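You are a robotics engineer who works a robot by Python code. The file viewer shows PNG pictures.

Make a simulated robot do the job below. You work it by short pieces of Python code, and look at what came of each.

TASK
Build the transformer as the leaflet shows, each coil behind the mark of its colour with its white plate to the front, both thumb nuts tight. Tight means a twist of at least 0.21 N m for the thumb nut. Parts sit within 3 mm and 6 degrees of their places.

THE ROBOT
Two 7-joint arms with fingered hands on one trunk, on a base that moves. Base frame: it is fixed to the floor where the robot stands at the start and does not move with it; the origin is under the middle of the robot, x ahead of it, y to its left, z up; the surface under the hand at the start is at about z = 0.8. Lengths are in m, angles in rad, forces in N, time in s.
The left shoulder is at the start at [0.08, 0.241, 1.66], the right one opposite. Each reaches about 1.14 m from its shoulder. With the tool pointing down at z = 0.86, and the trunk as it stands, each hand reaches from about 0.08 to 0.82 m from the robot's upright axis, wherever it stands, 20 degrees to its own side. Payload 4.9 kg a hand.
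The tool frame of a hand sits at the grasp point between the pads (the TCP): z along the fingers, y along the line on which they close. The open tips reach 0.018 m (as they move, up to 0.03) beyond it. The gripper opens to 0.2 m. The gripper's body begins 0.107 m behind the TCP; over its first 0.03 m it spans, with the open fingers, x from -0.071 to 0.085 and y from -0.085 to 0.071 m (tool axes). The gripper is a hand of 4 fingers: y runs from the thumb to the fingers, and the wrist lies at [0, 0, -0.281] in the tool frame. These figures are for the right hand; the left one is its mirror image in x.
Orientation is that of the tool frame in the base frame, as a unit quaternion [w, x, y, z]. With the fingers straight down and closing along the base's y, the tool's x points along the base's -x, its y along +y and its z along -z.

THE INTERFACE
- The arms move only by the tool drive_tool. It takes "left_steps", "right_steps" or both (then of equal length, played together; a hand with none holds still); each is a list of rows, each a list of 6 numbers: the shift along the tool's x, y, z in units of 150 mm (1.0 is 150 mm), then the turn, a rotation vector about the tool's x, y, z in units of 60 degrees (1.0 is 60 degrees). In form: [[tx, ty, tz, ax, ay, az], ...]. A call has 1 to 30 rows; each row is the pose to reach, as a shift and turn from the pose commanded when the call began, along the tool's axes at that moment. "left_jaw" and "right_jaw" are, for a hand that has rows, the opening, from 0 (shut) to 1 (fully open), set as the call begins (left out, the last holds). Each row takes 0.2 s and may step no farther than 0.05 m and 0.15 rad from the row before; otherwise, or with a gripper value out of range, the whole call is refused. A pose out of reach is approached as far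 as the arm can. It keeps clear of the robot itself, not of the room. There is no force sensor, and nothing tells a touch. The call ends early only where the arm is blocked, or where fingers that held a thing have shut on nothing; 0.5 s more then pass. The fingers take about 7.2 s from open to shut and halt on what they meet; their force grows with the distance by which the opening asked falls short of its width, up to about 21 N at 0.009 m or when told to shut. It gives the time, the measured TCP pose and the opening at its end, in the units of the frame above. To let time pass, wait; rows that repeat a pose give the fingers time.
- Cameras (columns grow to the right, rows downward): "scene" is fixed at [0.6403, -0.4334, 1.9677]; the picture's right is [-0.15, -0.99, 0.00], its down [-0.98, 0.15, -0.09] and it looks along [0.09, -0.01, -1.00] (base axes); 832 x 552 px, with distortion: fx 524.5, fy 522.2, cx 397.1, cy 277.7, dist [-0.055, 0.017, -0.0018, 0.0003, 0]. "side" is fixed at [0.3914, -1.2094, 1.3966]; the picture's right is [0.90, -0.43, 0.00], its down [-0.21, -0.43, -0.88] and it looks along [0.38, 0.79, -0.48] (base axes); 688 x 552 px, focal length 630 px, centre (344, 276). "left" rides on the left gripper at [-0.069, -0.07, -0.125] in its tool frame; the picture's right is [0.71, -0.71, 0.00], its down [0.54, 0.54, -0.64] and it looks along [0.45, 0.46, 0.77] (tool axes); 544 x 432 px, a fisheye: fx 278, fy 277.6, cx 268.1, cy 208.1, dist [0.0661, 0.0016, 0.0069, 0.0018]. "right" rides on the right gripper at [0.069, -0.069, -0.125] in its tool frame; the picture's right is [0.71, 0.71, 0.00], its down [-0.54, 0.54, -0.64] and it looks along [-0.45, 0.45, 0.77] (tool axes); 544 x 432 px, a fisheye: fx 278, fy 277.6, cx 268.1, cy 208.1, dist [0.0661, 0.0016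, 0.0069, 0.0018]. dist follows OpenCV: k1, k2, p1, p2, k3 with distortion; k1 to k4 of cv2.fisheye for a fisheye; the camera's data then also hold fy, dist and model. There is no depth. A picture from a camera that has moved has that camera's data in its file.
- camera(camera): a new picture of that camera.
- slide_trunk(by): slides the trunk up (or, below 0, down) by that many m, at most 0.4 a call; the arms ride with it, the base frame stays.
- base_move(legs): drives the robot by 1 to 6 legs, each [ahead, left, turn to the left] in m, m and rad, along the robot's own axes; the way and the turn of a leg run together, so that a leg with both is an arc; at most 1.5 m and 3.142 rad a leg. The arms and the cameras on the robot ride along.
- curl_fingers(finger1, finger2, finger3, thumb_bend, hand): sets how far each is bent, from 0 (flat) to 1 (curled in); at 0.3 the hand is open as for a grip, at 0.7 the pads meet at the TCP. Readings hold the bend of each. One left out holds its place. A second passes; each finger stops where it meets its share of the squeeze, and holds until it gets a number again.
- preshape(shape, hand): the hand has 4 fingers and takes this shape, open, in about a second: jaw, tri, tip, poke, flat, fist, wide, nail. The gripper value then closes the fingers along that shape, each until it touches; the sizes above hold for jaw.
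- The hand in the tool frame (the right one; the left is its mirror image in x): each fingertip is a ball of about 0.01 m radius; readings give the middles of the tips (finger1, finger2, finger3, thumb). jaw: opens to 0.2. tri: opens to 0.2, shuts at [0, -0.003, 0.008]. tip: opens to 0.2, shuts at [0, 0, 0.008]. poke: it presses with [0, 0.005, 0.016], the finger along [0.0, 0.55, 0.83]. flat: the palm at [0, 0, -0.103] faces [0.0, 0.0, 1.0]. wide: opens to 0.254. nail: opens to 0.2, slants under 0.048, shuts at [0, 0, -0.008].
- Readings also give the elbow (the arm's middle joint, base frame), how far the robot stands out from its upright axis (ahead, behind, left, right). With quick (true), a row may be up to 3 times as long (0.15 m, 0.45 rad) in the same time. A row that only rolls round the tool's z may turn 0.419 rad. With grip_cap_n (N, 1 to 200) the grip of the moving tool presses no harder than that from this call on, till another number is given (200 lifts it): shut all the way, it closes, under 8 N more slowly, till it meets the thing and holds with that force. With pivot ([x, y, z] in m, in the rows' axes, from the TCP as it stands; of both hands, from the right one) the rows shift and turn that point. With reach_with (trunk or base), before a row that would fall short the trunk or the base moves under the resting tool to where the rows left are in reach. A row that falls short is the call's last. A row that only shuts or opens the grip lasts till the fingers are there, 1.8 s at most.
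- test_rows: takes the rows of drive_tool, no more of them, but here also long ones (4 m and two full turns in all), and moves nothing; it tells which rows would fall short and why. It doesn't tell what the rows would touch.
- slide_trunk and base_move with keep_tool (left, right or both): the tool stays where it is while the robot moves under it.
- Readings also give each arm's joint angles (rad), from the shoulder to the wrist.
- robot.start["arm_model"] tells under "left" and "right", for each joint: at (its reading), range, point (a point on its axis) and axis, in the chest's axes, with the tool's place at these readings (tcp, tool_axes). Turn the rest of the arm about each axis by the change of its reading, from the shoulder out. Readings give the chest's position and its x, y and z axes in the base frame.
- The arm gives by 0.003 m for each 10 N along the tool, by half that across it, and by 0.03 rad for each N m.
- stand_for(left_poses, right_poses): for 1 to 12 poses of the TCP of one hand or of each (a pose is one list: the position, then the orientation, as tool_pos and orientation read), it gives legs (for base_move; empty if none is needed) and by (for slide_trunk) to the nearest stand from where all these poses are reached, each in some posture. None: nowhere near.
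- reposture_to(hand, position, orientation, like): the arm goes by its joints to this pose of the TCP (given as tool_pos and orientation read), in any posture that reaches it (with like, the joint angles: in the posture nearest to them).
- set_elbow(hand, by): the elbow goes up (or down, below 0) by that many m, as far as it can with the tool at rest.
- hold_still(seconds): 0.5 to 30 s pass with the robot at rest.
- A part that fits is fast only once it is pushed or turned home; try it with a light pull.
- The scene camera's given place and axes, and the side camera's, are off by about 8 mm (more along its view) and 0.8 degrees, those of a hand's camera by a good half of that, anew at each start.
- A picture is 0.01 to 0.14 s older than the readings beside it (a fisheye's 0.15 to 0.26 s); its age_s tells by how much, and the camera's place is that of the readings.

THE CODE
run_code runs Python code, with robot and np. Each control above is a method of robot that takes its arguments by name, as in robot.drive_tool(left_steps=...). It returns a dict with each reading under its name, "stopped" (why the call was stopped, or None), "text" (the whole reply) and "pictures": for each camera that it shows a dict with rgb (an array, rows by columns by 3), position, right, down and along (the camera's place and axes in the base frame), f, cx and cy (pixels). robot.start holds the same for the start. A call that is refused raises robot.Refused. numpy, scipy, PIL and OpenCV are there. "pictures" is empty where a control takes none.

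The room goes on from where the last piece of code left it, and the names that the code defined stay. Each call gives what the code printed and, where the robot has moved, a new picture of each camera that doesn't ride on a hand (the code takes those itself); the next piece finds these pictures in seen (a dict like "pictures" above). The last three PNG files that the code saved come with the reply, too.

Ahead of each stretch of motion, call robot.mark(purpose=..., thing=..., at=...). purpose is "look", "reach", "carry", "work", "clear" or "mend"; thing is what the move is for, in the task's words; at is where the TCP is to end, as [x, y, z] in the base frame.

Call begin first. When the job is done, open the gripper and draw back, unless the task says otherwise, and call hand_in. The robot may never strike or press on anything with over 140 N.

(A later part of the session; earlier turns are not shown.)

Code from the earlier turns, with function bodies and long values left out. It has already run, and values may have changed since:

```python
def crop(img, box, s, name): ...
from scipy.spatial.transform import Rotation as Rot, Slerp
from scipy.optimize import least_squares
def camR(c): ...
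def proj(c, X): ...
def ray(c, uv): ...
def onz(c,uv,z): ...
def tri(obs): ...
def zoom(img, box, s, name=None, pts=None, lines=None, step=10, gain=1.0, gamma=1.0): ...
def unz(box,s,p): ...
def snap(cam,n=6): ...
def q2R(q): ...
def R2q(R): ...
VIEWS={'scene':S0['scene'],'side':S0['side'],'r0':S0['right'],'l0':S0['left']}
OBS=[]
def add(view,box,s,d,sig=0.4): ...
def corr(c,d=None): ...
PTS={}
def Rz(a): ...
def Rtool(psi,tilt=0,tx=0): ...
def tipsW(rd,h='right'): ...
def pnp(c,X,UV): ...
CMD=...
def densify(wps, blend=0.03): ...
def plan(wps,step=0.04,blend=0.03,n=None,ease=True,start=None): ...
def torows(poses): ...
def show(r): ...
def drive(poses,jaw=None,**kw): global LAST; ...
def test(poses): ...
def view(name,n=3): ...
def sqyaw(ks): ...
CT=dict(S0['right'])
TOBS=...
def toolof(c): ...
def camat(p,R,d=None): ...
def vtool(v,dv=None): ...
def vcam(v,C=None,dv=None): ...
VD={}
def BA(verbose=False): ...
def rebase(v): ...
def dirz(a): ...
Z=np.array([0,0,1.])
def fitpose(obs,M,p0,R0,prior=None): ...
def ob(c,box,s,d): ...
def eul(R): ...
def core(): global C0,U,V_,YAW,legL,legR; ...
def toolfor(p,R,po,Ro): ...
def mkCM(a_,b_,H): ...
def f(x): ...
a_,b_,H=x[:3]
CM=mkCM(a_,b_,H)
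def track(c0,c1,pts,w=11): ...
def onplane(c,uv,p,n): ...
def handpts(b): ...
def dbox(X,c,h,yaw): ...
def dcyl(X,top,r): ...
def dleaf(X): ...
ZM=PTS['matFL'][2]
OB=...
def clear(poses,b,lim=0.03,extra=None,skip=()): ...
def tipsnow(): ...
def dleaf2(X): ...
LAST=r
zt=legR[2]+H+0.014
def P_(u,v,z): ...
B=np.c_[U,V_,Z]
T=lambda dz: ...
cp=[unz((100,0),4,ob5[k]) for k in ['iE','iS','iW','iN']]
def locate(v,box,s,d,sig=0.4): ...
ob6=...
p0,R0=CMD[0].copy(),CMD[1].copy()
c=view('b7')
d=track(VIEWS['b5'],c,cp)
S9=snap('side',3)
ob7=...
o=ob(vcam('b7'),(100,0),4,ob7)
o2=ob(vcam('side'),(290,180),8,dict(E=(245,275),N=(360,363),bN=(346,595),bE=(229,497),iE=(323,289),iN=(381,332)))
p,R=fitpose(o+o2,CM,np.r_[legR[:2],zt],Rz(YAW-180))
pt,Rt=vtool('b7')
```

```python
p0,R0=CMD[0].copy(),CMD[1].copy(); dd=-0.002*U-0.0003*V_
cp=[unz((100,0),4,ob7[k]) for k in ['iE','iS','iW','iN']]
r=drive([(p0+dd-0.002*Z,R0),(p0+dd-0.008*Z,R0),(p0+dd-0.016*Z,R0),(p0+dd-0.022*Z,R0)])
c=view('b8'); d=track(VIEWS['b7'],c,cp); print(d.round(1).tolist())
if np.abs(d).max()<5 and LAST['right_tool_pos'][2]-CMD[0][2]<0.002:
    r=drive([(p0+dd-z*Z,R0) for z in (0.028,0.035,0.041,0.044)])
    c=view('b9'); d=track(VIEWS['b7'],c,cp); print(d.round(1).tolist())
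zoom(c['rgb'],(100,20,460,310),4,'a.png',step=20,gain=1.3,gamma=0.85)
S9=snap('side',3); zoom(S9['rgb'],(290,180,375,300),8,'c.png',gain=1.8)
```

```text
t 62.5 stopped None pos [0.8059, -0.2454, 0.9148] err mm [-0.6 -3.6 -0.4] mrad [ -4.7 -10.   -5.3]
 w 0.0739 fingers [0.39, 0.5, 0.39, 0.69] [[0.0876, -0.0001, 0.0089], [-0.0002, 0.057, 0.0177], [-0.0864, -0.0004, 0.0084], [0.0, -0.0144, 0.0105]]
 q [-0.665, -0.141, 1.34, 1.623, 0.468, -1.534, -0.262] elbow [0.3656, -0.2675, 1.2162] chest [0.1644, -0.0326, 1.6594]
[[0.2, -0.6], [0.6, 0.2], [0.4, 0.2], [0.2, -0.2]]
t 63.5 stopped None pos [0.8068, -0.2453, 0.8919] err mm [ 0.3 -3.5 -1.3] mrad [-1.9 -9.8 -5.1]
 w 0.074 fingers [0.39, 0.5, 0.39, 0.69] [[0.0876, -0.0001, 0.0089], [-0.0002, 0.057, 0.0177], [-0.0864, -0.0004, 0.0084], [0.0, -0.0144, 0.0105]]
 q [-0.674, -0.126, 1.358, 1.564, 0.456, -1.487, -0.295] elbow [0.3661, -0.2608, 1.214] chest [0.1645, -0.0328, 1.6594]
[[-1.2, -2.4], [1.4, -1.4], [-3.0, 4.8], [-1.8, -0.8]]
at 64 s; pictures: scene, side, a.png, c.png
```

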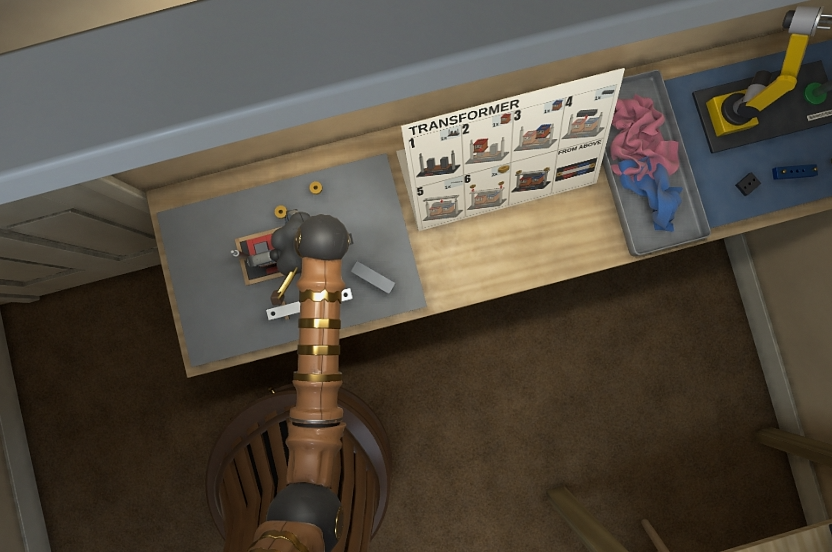

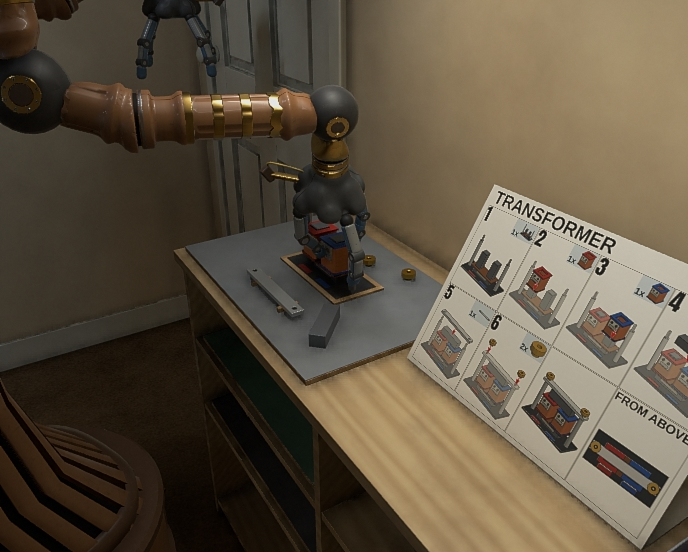

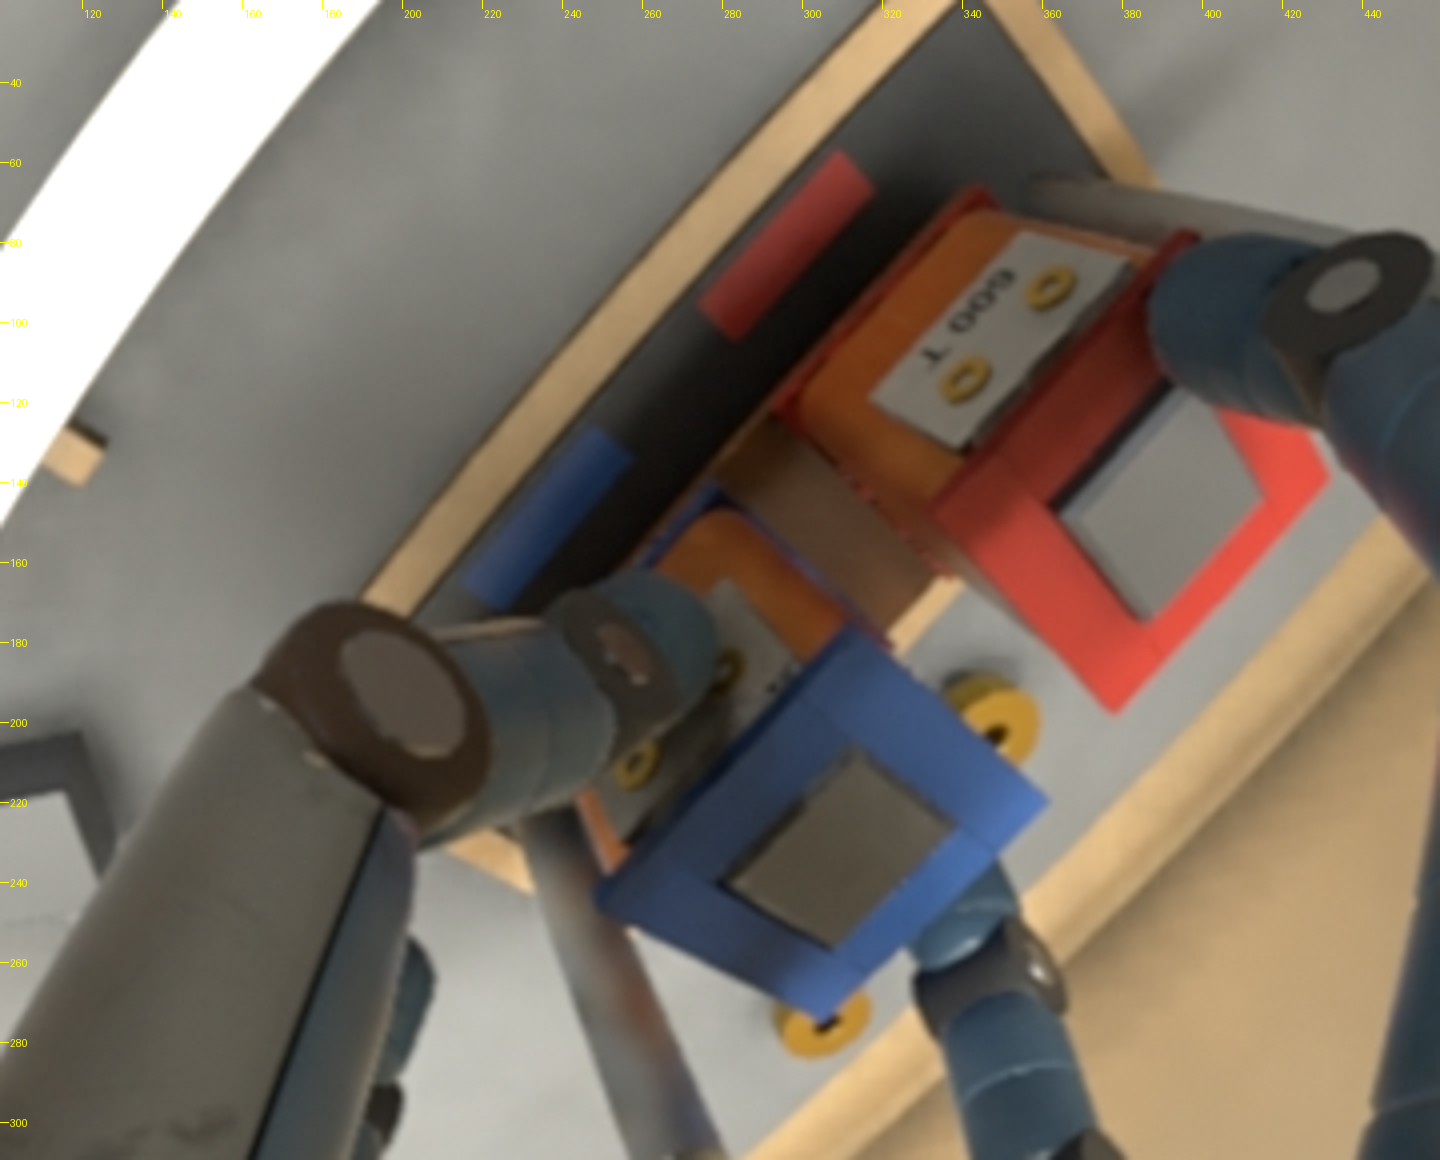

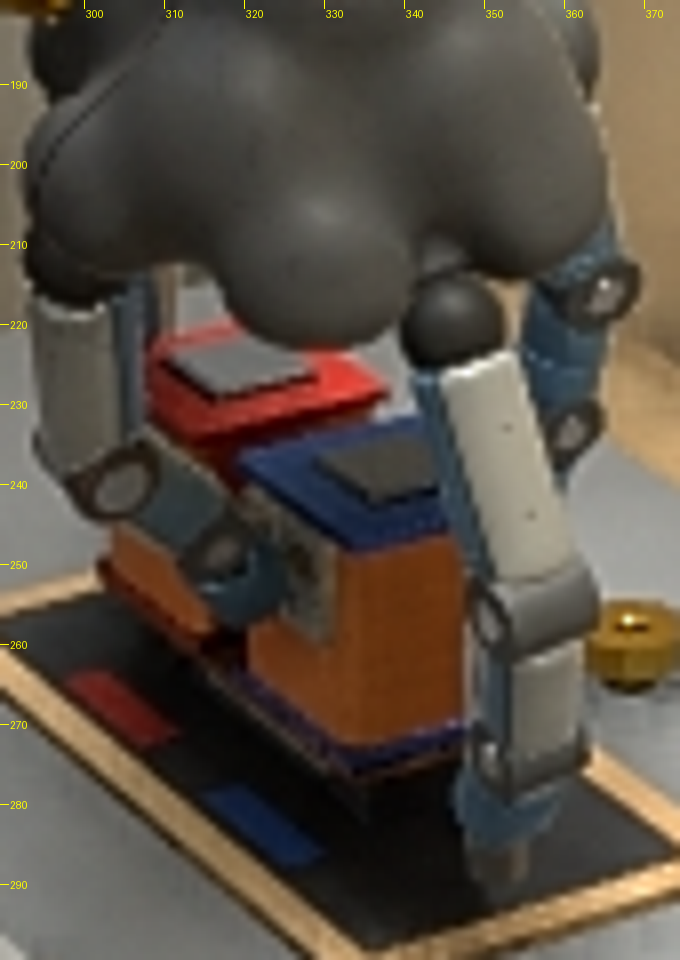

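```python
locate('b9',(100,20),4,dict(mr=(786,246),mb=(549,520),n1=(995,737),n2=(826,1024),yW=(64,792)))
rebase('b9')
OB['blue']=lambda X:dbox(X,legR-.033*Z,np.array([.03,.027,.03]),YAW)
for b in (0.35,0.3): clear([tuple(CMD)],[b]*4)
yc=np.mean([PTS[k] for k in ['yN','yE','yS','yW']],0); print(yc,sqyaw(['yN','yW','yS','yE']),PTS['ybE'],PTS['ybS'],ZM)
yy=sqyaw(['yN','yW','yS','yE'])[0]
Rg=Rtool(yy-45); pg=yc-0.009*Z+0.008*Z
p0=CMD[0].copy()
ps=plan([(p0+0.05*Z-0.01*U,CMD[1]),(p0+0.10*Z-0.05*U,Rtool(-80,10)),(pg+0.125*Z,Rtool(yy-55)),(pg+0.045*Z,Rg)],step=0.036)
print(len(ps))
for i in range(0,len(ps)-1,3): clear(ps[i:i+4],[min(0.3+0.011*i,0.56)]*4)
clear([(pg+0.045*Z,Rg),(pg,Rg)],[0.55]*4)
test(ps)
```

```text
b9 dv [-0.8 -0.1  1.9  1.5 -2.5 -0.9] res [[0.3, -0.0], [-0.6, -0.5], [-0.2, 0.7], [0.5, -0.2], [0.1, 0.1]]
rebase [-1.3 -3.7  2.2] [ 0.6 -8.5 -4.4]
{'postL': (14.7, 'f1', 0), 'postR': (29.6, 'f3', 0), 'red': (4.7, 'f1', 0)}
{'postL': (9.1, 'f1', 0), 'red': (13.8, 'f1', 0)}
[ 0.7361152  -0.38966256  0.83460579] (np.float64(51.39896100418464), np.float64(-38.11129138519098), np.float64(0.09690667835004182), np.float64(0.027402664669502485)) [ 0.7166907  -0.43667914  0.81190188] [ 0.69515257 -0.41850427  0.81061831] 0.8102489496475295
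19
{'postL': (15.8, 'f1', 0)}
{}
{}
{}
{}
{'bar': (28.5, 'f2', 3)}
{'mat': (3.4, 'f1', 1), 'yoke': (9.3, 'f2', 1), 'bar': (-0.1, 'f2', 1)}
every row is in reach
right fingertips at the last pose, as now bent (base frame): [[0.651, -0.399, 0.869], [0.732, -0.333, 0.858], [0.824, -0.379, 0.868], [0.74, -0.402, 0.866]]
at 64 s; pictures: scene, side
```

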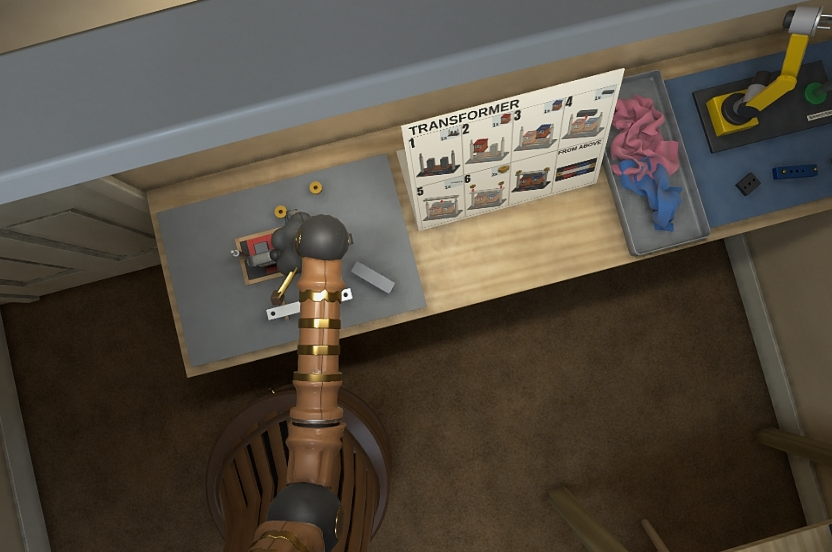

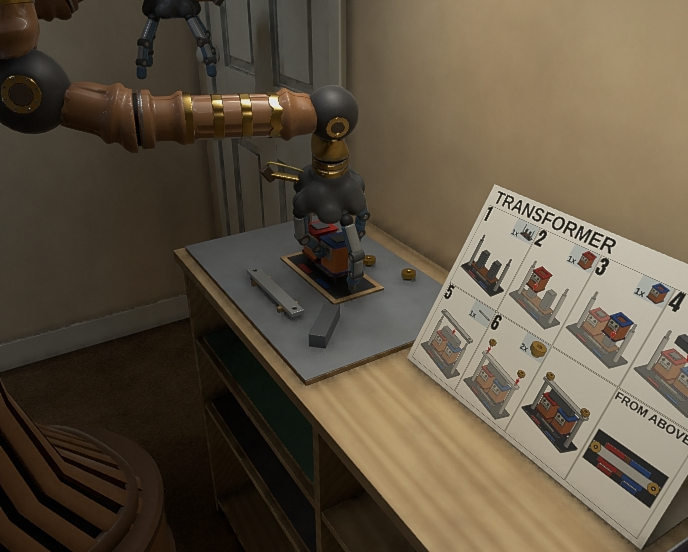

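```python
robot.mark(purpose='clear',thing='blue coil',at=(CMD[0]+0.1*Z).tolist())
r=robot.preshape(shape='jaw',hand='right'); LAST=r; show(r)
c=view('b10'); zoom(c['rgb'],(100,20,460,310),3,'b.png',step=20,gain=1.3,gamma=0.85)
tp=np.array(r['right_fingertips'])
if tp[3,1]<-0.028 and tp[1,1]>0.066:
    ps=plan([(p0+0.05*Z-0.003*U,CMD[1]),(p0+0.10*Z-0.05*U,Rtool(-80,10)),(pg+0.125*Z,Rtool(yy-55)),(pg+0.04*Z,Rg)],n=22)
    robot.mark(purpose='reach',thing='yoke',at=pg.tolist())
    r=drive(ps,jaw=0.325,grip_cap_n=200)
    c=view('y1'); zoom(c['rgb'],(0,0,544,432),3,'a.png',step=20,gain=1.2)
```

```text
t 64.4 stopped None pos [0.8075, -0.2452, 0.8928] err mm [ 2.3  0.4 -2.6] mrad [-4.1  2.8 -0.1]
 w 0.1863 jaw [0.3, 0.31, 0.3, 0.33] [[0.1093, -0.0007, 0.0082], [0.0003, 0.1058, 0.0088], [-0.1089, -0.0001, 0.0082], [0.0002, -0.1016, 0.0116]]
 q [-0.684, -0.115, 1.377, 1.56, 0.445, -1.494, -0.302] elbow [0.372, -0.2571, 1.2143] chest [0.1649, -0.0327, 1.6594]
t 70.1 stopped None pos [0.7372, -0.3896, 0.8727] err mm [ 1.1  0.1 -0.9] mrad [-2.1  1.9  2.4]
 w 0.0642 jaw [0.57, 0.57, 0.57, 0.57] [[0.0417, -0.0002, 0.0079], [-0.0002, 0.0418, 0.0084], [-0.0416, 0.0002, 0.0081], [0.0001, -0.0422, 0.0072]]
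 q [-0.929, -0.679, 1.094, 1.59, 0.614, -1.293, -1.408] elbow [0.3547, -0.4714, 1.2983] chest [0.1658, -0.0354, 1.661]
at 70 s; pictures: scene, side, b.png, a.png
```

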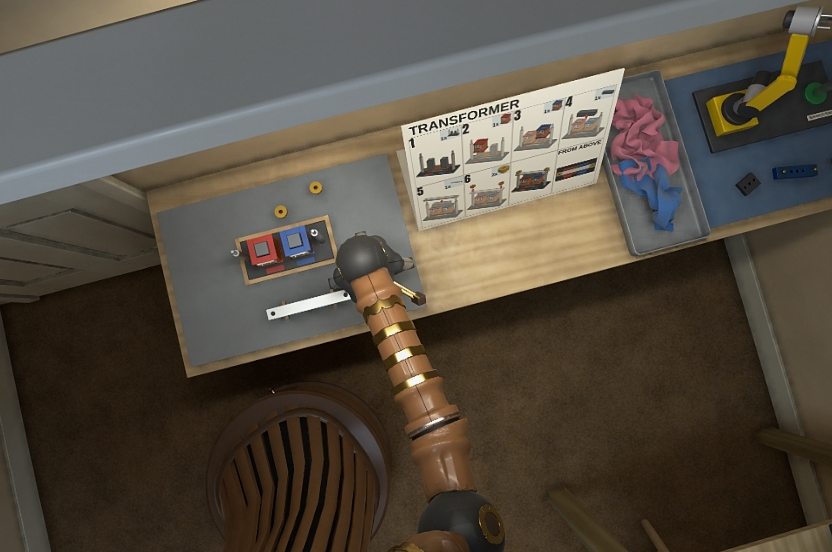

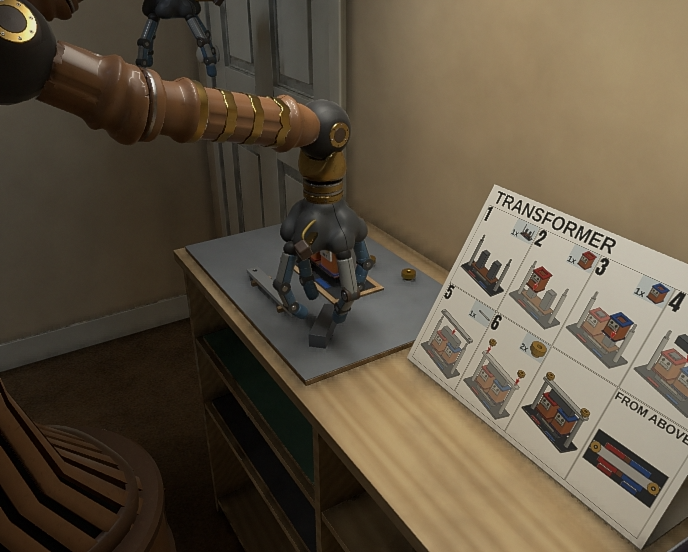

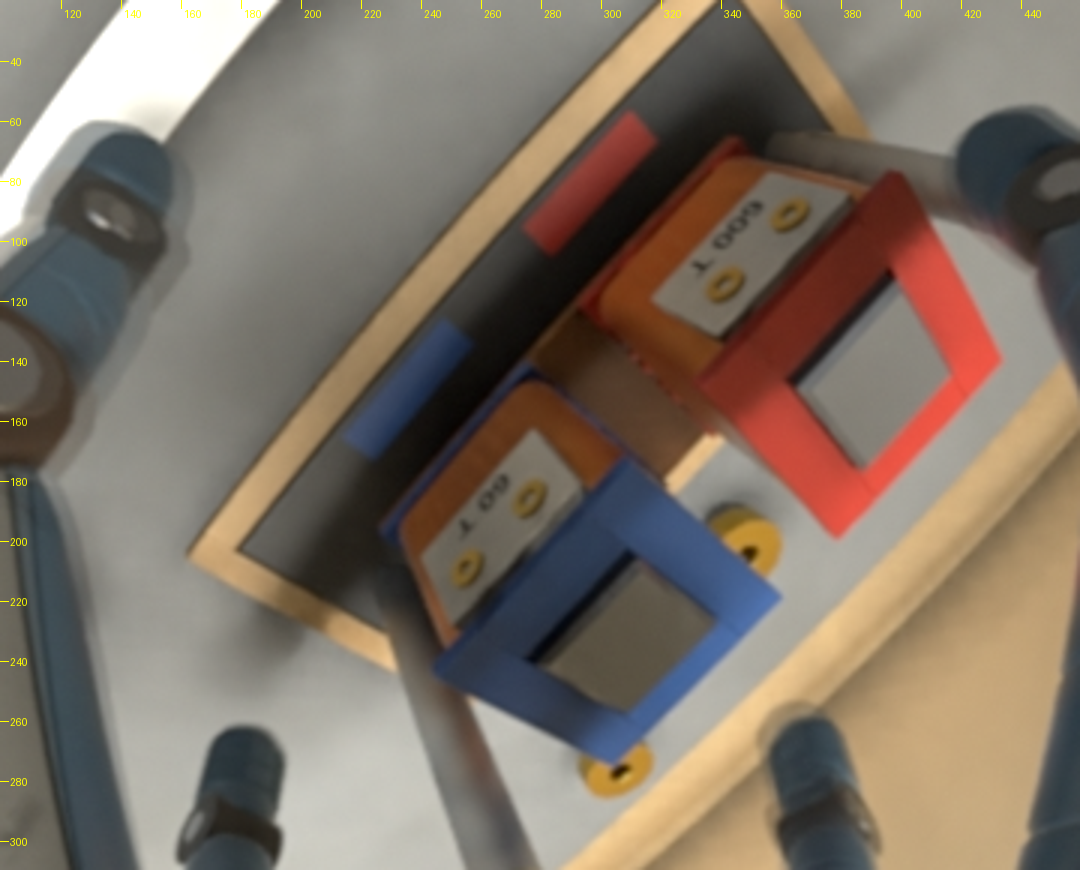

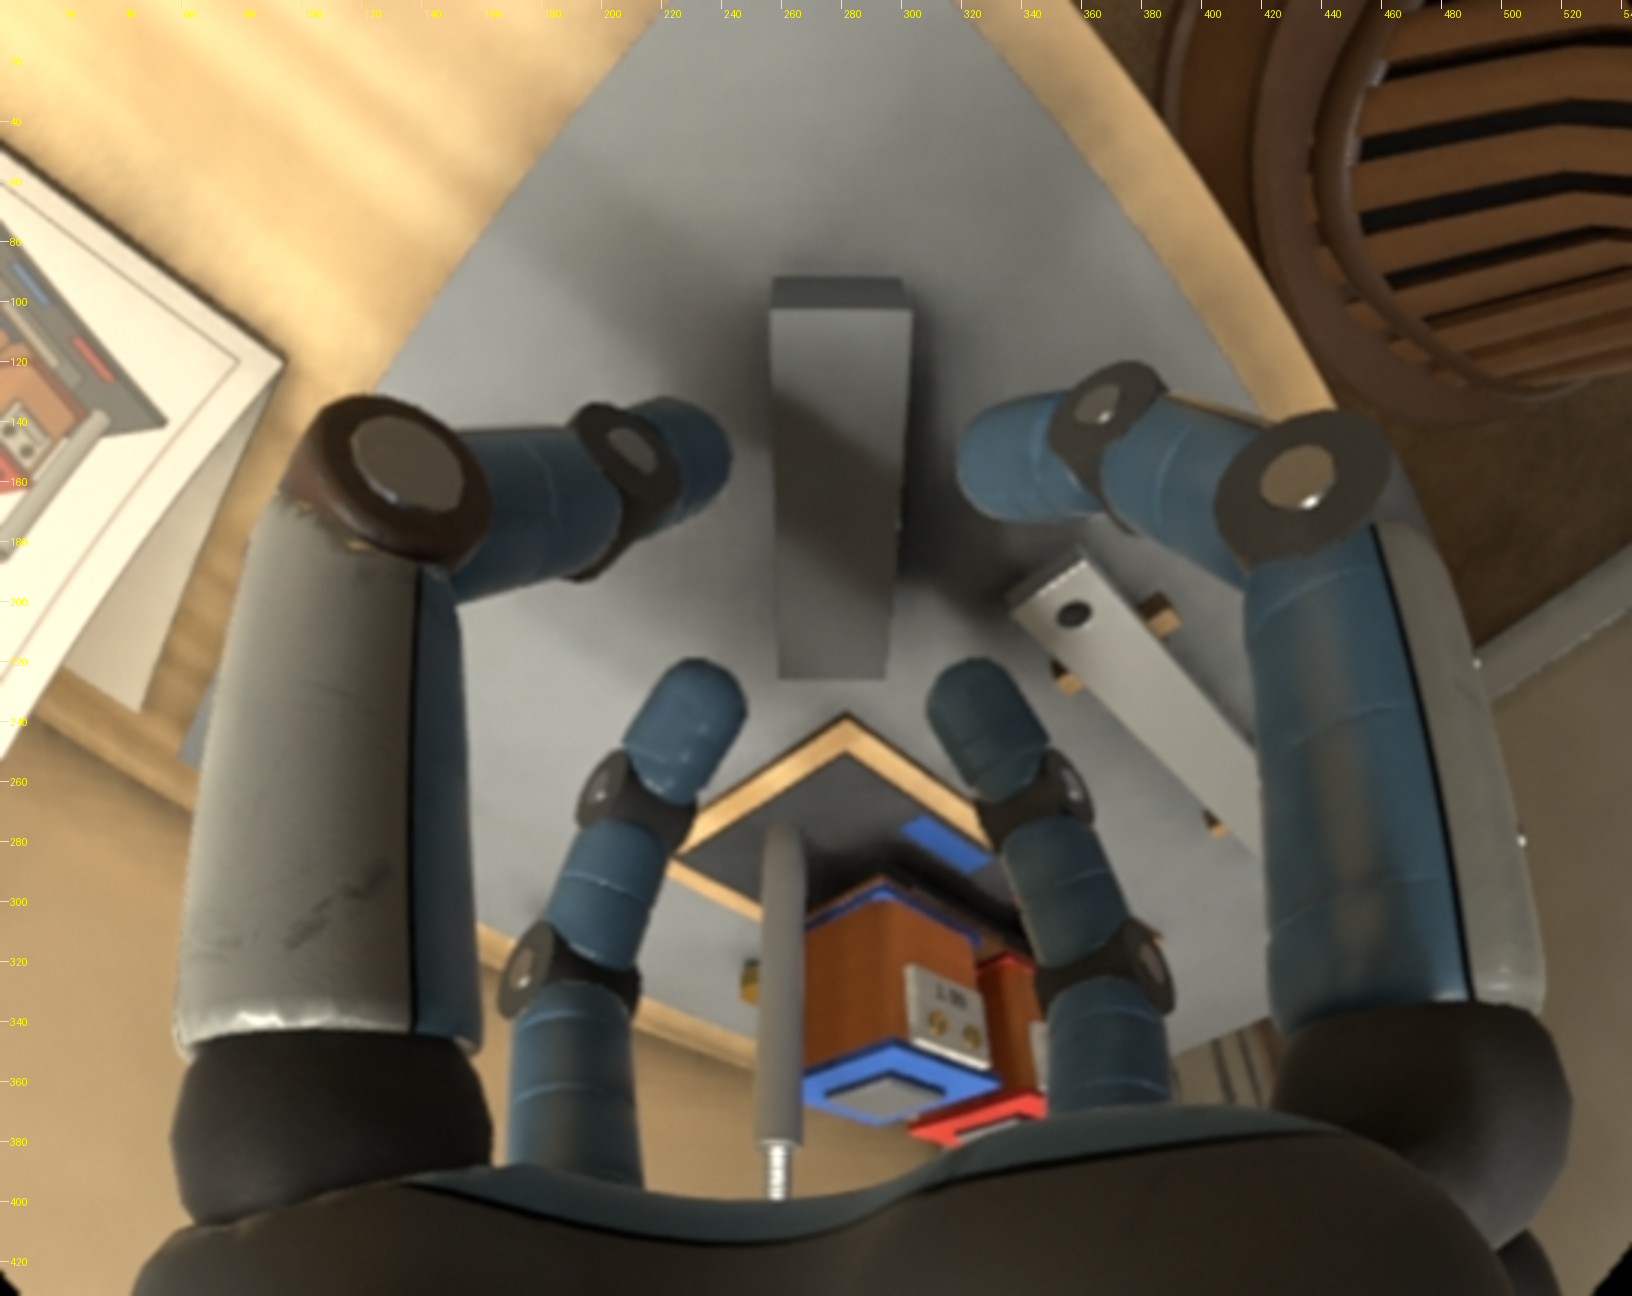

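```python
add('y1',(0,0),3,dict(yE=(769,309),yS=(913,309),yW=(886,680),yN=(779,680),ybE=(774,277),ybS=(901,278),hR=(1073,614),cFR=(1087,561),cBR=(1010,611),foFR=(846,718),fiFR=(845,752),mb=(946,844),leaf=(286,362),shR=(779,1143)),0.5)
TOBS+= [([-0.042,0,0.008],unz((0,0),3,(700,706)),1.2),([0,0.042,0.008],unz((0,0),3,(973,706)),1.2),([0,-0.042,0.008],unz((0,0),3,(674,457)),1.5),([0.042,0,0.008],unz((0,0),3,(1015,459)),1.5)]
BA(); core(); B=np.c_[U,V_,Z]
rebase('y1')
yc=np.mean([PTS[k] for k in ['yN','yE','yS','yW']],0); print(yc,sqyaw(['yN','yW','yS','yE']),PTS['ybE'],PTS['ybS'],PTS['matFR'])
yy=sqyaw(['yN','yW','yS','yE'])[0]
Rg=Rtool(yy-45); pg=yc-0.0085*Z+0.008*Z
r=drive(plan([(pg,Rg)],n=4))
c=view('y2'); zoom(c['rgb'],(130,60,430,320),4,'a.png',step=20,gain=1.3,pts=proj(vcam('y2'),[PTS[k] for k in ['yN','yE','yS','yW']]))
```

```text
scene [ 2.1  1.9 -0.8 12.6  5.8  7.8] +- [3.  3.  1.7 2.6 2.6 1.5]
side [-1.6 -1.8  6.3 -3.4  6.8  1.7] +- [1.6 1.5 1.8 1.3 1.4 1.3]
right [-6.1 -5.2  2.4 -1.8  3.4  1.6] +- [0.3 0.3 0.4 1.1 1.2 1.3]
scene rms 0.22 [] 
r0 rms 0.3 [('sR', [-0.2, 1.1])] [-0.7 -0.6  0.3 -1.   1.1  0.4]
side rms 0.35 [('riS', [-1.3, 0.2]), ('riN', [1.2, 0.5])] 
l0 rms 0.29 [] 
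r1 rms 0.33 [] [ 0.4  0.5 -0.5  0.8  0.1 -0.2]
r2 rms 0.21 [] [ 0.3 -0.8 -1.7  0.1  0.5  0.5]
r3 rms 0.35 [] [-0.2 -0.3 -0.2 -0.2  0.3 -0.8]
r7 rms 0.17 [] [ 0.1  0.3  0.2  0.  -0.4 -0.7]
r9 rms 0.26 [] [-0.2  0.2  0.9 -1.5 -0.5 -0.1]
r13 rms 0.34 [] [ 0.3 -0.5 -1.1 -0.3 -1.5  1.9]
r11 rms 0.34 [] [ 0.7 -0.4  0.4 -1.8 -0.1 -0.2]
b1 rms 0.29 [] [ 0.1 -0.1 -0.2  0.3 -0.2 -1. ]
b2 rms 0.24 [] [ 0.6  0.6 -0.4  0.3 -0.5 -0.3]
b5 rms 0.34 [('pFR', [-1.1, 0.2])] [-0.1  2.4 -0.1  1.5  1.   2.3]
b6 rms 0.33 [] [-0.7 -1.5  2.3 -1.   1.3 -0.2]
b7 rms 0.27 [] [-0.1  1.6 -0.1  0.5 -0.5  0.1]
b9 rms 0.28 [] [-0.2  0.2  1.   0.3 -0.9 -0.3]
y1 rms 0.33 [] [-1.2  0.1  0.1  0.2  0.5  0.5]
tips [[-0.2, -0.5], [-0.8, -1.6], [1.5, 0.1], [-0.3, -0.3], [-1.0, 0.1], [0.9, 3.0], [0.2, -0.1], [-0.8, -0.1], [-0.1, 3.2], [-1.2, 3.1]]
legs [ 0.8212 -0.173   0.902 ] [ 0.829  -0.2424  0.902 ] studs [ 0.816  -0.1263  0.9483] [ 0.8349 -0.289   0.9483] yaw 6.57
rebase [ 0.1 -0.3 -1.5] [-4.6  4.6  0.8]
[ 0.73631007 -0.38958364  0.83460544] (np.float64(51.43722261175847), np.float64(-38.33664593641278), np.float64(0.09736601990122325), np.float64(0.027469215087352554)) [ 0.71691794 -0.43627695  0.811508  ] [ 0.69531102 -0.41865496  0.81069807] [ 0.65748444 -0.49753434  0.81031386]
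t 71.2 stopped None pos [0.739, -0.3873, 0.8327] err mm [ 2.7  2.3 -1.4] mrad [-2.2  3.9  1.8]
 w 0.0642 jaw [0.57, 0.57, 0.57, 0.57] [[0.0417, -0.0002, 0.0079], [-0.0002, 0.0418, 0.0084], [-0.0416, 0.0002, 0.0081], [0.0001, -0.0422, 0.0072]]
 q [-0.969, -0.641, 1.103, 1.475, 0.602, -1.218, -1.435] elbow [0.3656, -0.4576, 1.2921] chest [0.1659, -0.0354, 1.661]
at 71 s; pictures: scene, side, a.png
```

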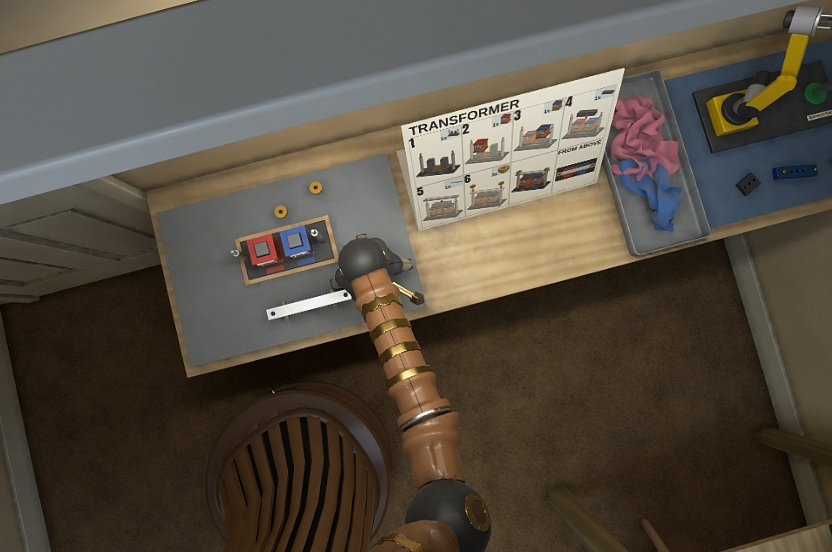

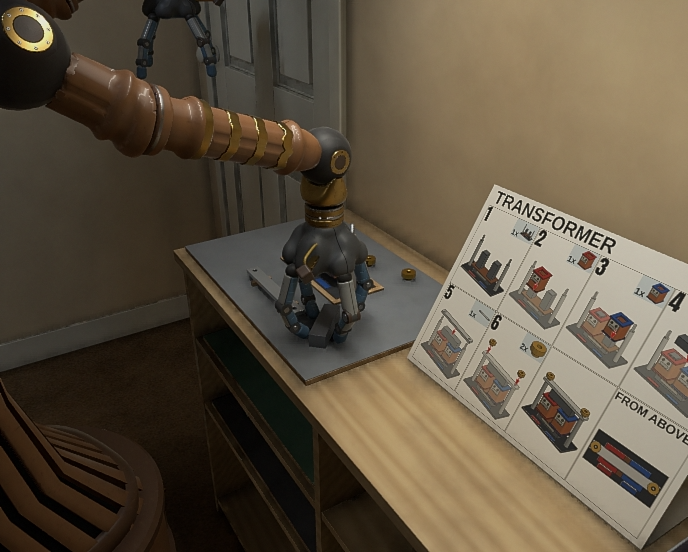

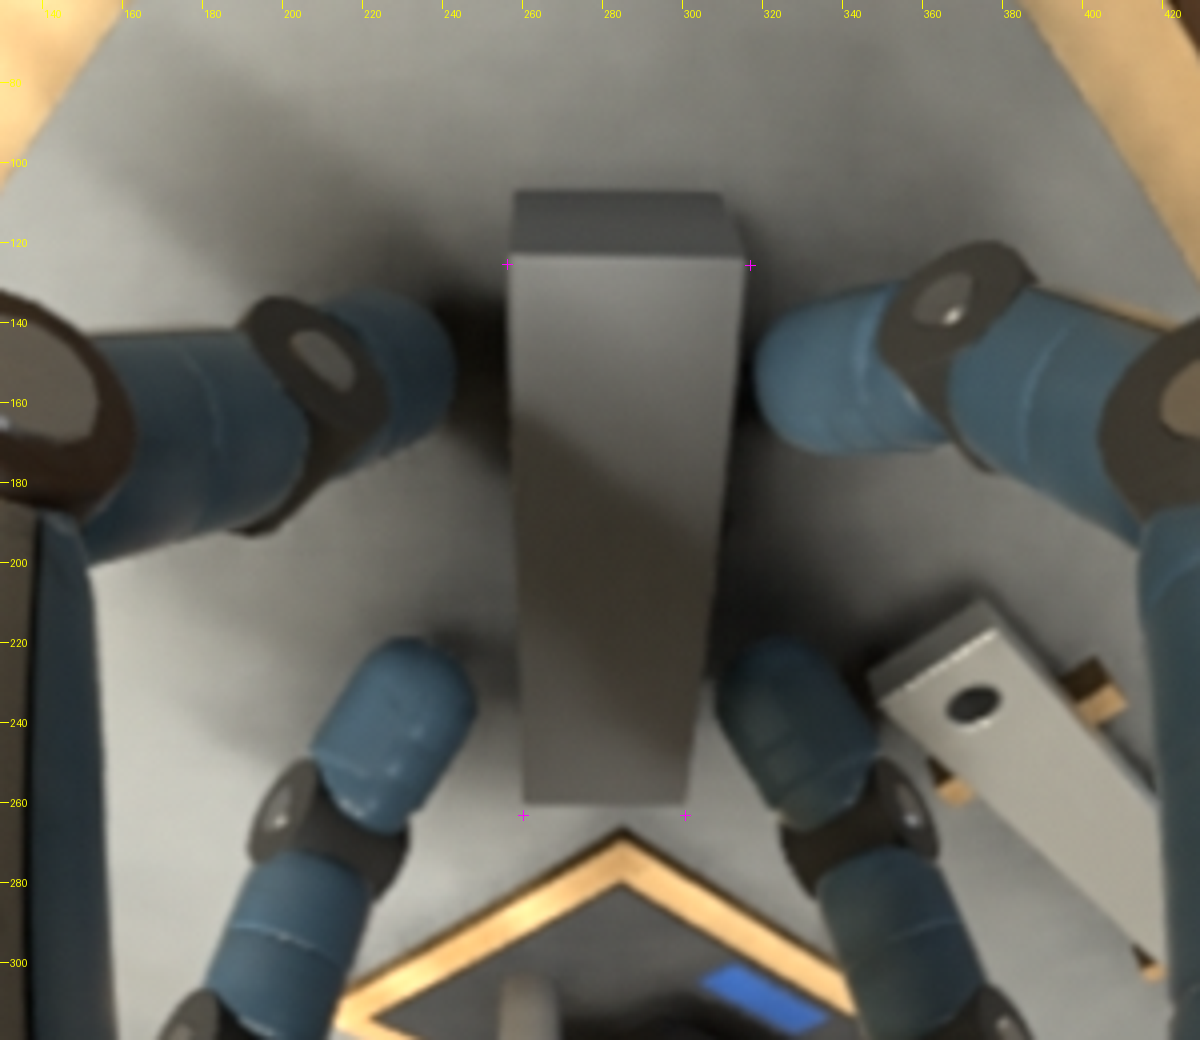

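```python
locate('y2',(130,60),4,dict(yE=(507,255),yS=(745,257),yW=(687,805),yN=(524,804),hR=(973,704),foFR=(622,840),fiFR=(620,883),mb=(764,1000),cFR=(1000,627),cBR=(878,702)))
rebase('y2')
r=drive([tuple(CMD)],jaw=0.0)
c=view('y3'); zoom(c['rgb'],(130,60,430,320),4,'a.png',step=20,gain=1.3)
if 0.03<r['right_width']<0.055:
    robot.mark(purpose='carry',thing='yoke',at=(C0+0.024*Z).tolist())
    r=drive([(CMD[0]+z*Z,CMD[1]) for z in (0.006,0.016,0.03)])
    c=view('y4'); zoom(c['rgb'],(130,60,430,320),4,'b.png',step=20,gain=1.3)
```

```text
y2 dv [ 0.2  0.4  2.   3.2  1.7 -0.8] res [[-0.1, -0.0], [0.5, -0.4], [-0.8, -0.2], [-0.1, 0.2], [0.2, 0.2], [0.3, 0.1], [0.6, -0.0], [0.3, -0.2], [-0.8, 0.3], [-0.1, 0.4]]
rebase [2.7 0.4 0.8] [-1.6  6.2  0.5]
t 74.1 stopped None pos [0.7385, -0.3875, 0.8323] err mm [-0.5  1.7 -2.7] mrad [-0.5 -4.4  1.3]
 w 0.0408 jaw [0.64, 0.64, 0.66, 0.62] [[0.0273, 0.0066, 0.0058], [0.0044, 0.0266, 0.0048], [-0.0226, -0.0048, 0.0047], [-0.0001, -0.0261, 0.0048]]
 q [-0.965, -0.641, 1.1, 1.477, 0.6, -1.216, -1.433] elbow [0.3674, -0.4577, 1.2936] chest [0.1661, -0.0339, 1.6599]
t 75.9 stopped None pos [0.7373, -0.3877, 0.8632] err mm [-1.7  1.5 -1.8] mrad [-0.5 -4.4  1.3]
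 w 0.0409 jaw [0.64, 0.64, 0.66, 0.62] [[0.0263, 0.0058, 0.0055], [0.0041, 0.0271, 0.0061], [-0.0239, -0.0036, 0.0055], [-0.0001, -0.0261, 0.0048]]
 q [-0.937, -0.67, 1.093, 1.567, 0.611, -1.276, -1.408] elbow [0.3577, -0.4663, 1.2951] chest [0.166, -0.034, 1.6599]
at 76 s; pictures: scene, side, a.png, b.png
```

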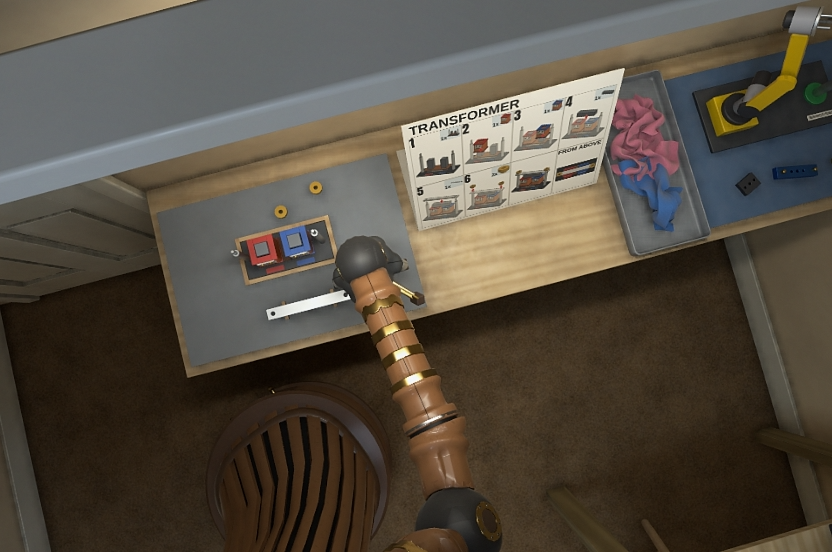

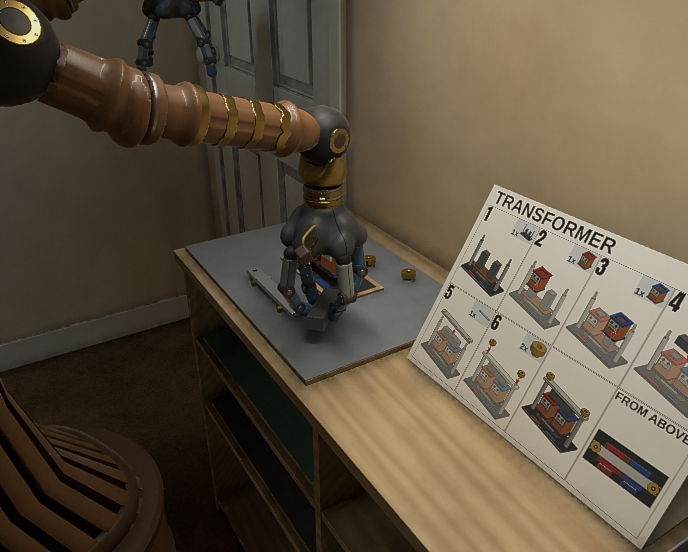

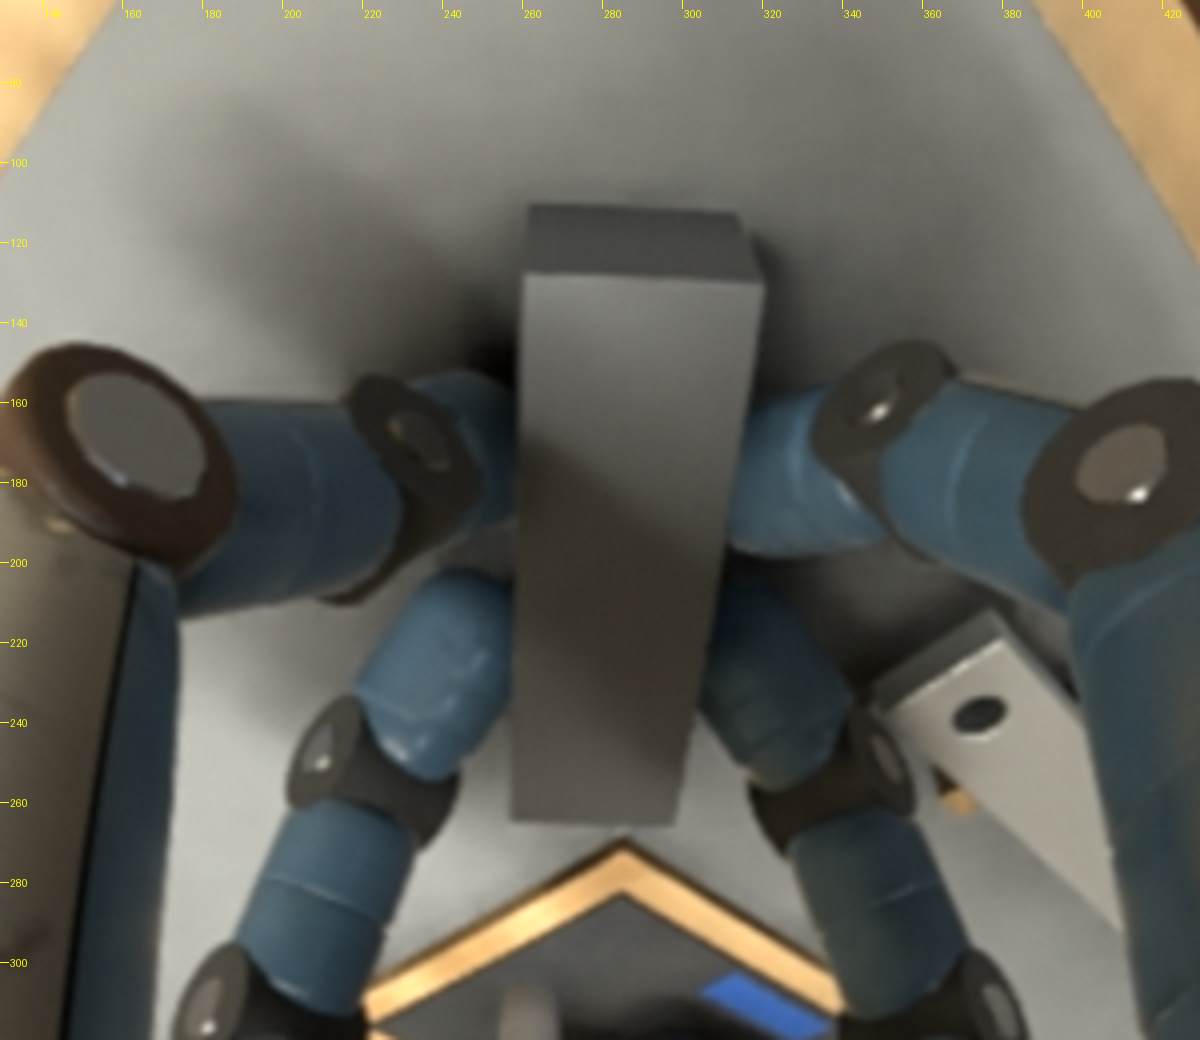

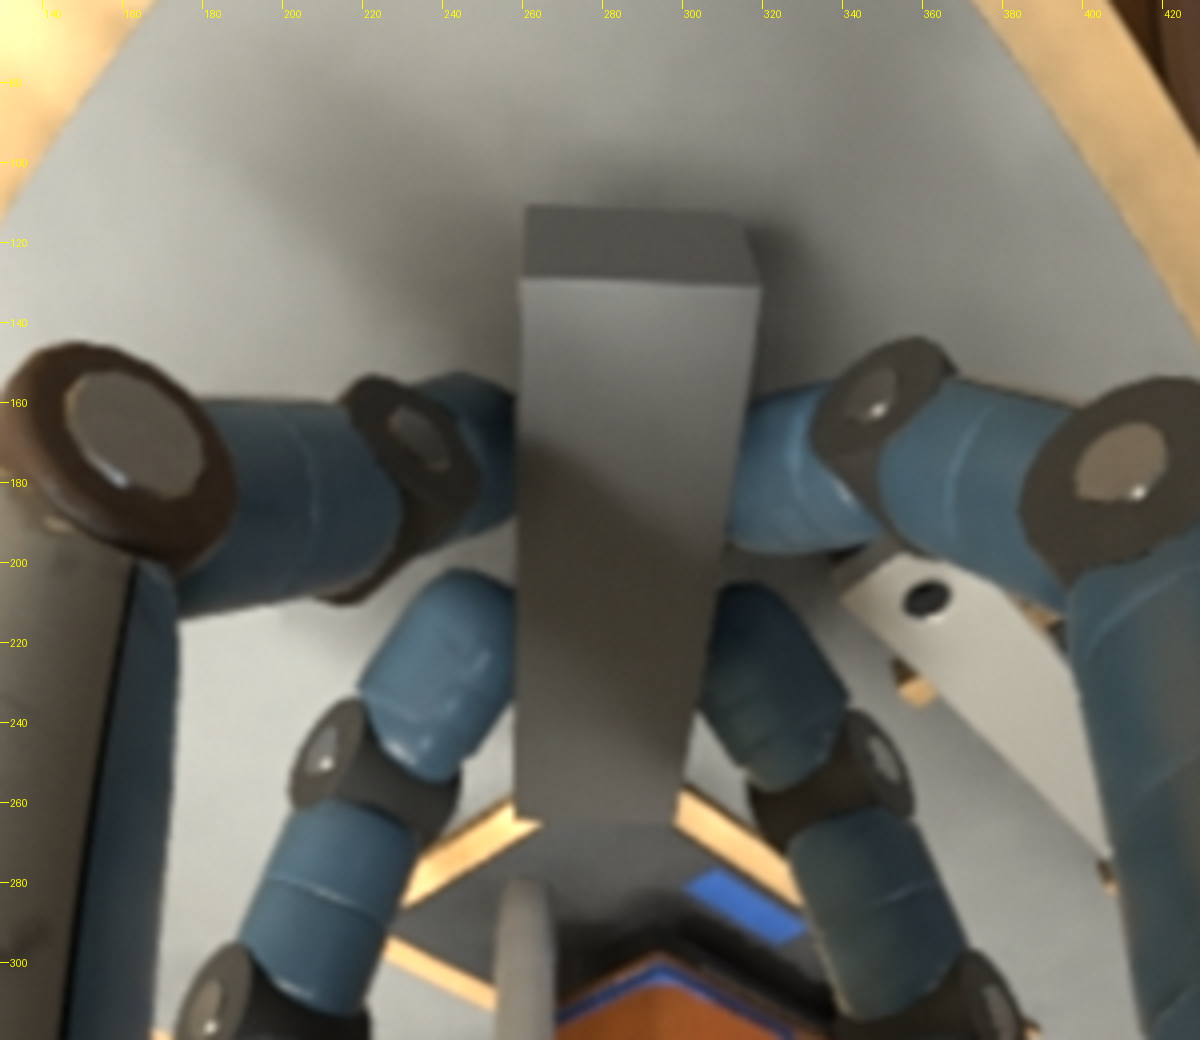

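```python
ct=corr(CT)
YL,YW_,YH=0.0485,0.0135,0.0238
YM=dict(E=[-YL,-YW_,0],S=[-YL,YW_,0],W=[YL,YW_,0],N=[YL,-YW_,0],bE=[-YL,-YW_,-YH],bS=[-YL,YW_,-YH],bW=[YL,YW_,-YH],bN=[YL,-YW_,-YH])
oy=dict(E=(519,278),S=(762,287),W=(676,825),N=(513,819),bE=(526,204),bS=(738,213))
pco,Rco=fitpose(ob(ct,(130,60),4,oy),YM,np.zeros(3),CMD[1].T@Rz(yy)); print(pco,eul(CMD[1]@Rco))
load=np.array([pco+Rco@[x_*YL,y_*YW_,-z_*YH] for x_ in np.linspace(-1,1,11) for y_ in(-1,0,1) for z_ in(0,1)])
zt=C0[2]+YH
w=[toolfor(P_(-0.108,-0.15,0.905),Rz(yy+8),pco,Rco),toolfor(P_(-0.075,-0.015,zt+0.028),Rz(YAW+85),pco,Rco),toolfor(P_(-0.003,0,zt+0.02),Rz(YAW+90),pco,Rco),toolfor(P_(0,0,zt+0.006),Rz(YAW+90),pco,Rco)]
ps=plan(w,step=0.025); print(len(ps)); m=clear(ps,[0.64]*4,extra=load,skip=('yoke',)); test(ps)
if m>0.004:
    r=drive(ps)
    c=view('y5'); zoom(c['rgb'],(130,0,430,330),4,'a.png',step=20,gain=1.3,gamma=0.85)
    S9=snap('side',3); zoom(S9['rgb'],(290,180,375,300),10,'b.png',gain=1.8)
    T9=snap('scene',3); zoom(T9['rgb'],(215,205,345,295),8,'c.png',gain=1.4)
```

```text
res [[0.2, 0.0], [-0.3, 0.5], [-0.3, 0.0], [0.4, 0.4], [0.5, -0.6], [-0.5, -0.4]] sd [0.2 0.2 0.4 5.5 5.4 2.1]
[ 0.00187262  0.00047827 -0.00403055] [49.73  1.23  1.08]
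15
{'postL': (26.0, 'load', 14), 'postR': (21.3, 'f3', 4.5), 'red': (6.0, 'load', 14), 'legR': (6.0, 'load', 14), 'blue': (9.0, 'load', 14)}
every row is in reach
right fingertips at the last pose, as now bent (base frame): [[0.805, -0.224, 0.92], [0.801, -0.192, 0.921], [0.842, -0.189, 0.923], [0.846, -0.221, 0.921]]
t 79.4 stopped None pos [0.8237, -0.2055, 0.9258] err mm [-3.   0.9 -2. ] mrad [ 1.  -6.4  0.4]
 w 0.0418 jaw [0.64, 0.64, 0.66, 0.62] [[0.0269, 0.0056, 0.0059], [0.0037, 0.0265, 0.0068], [-0.0239, -0.0036, 0.0055], [0.0, -0.0246, 0.0063]]
 q [-1.433, -0.728, 1.204, 1.644, 0.684, -1.354, -1.789] elbow [0.4962, -0.4519, 1.3177] chest [0.1655, -0.0341, 1.6593]
at 79 s; pictures: scene, side, a.png, b.png, c.png
```

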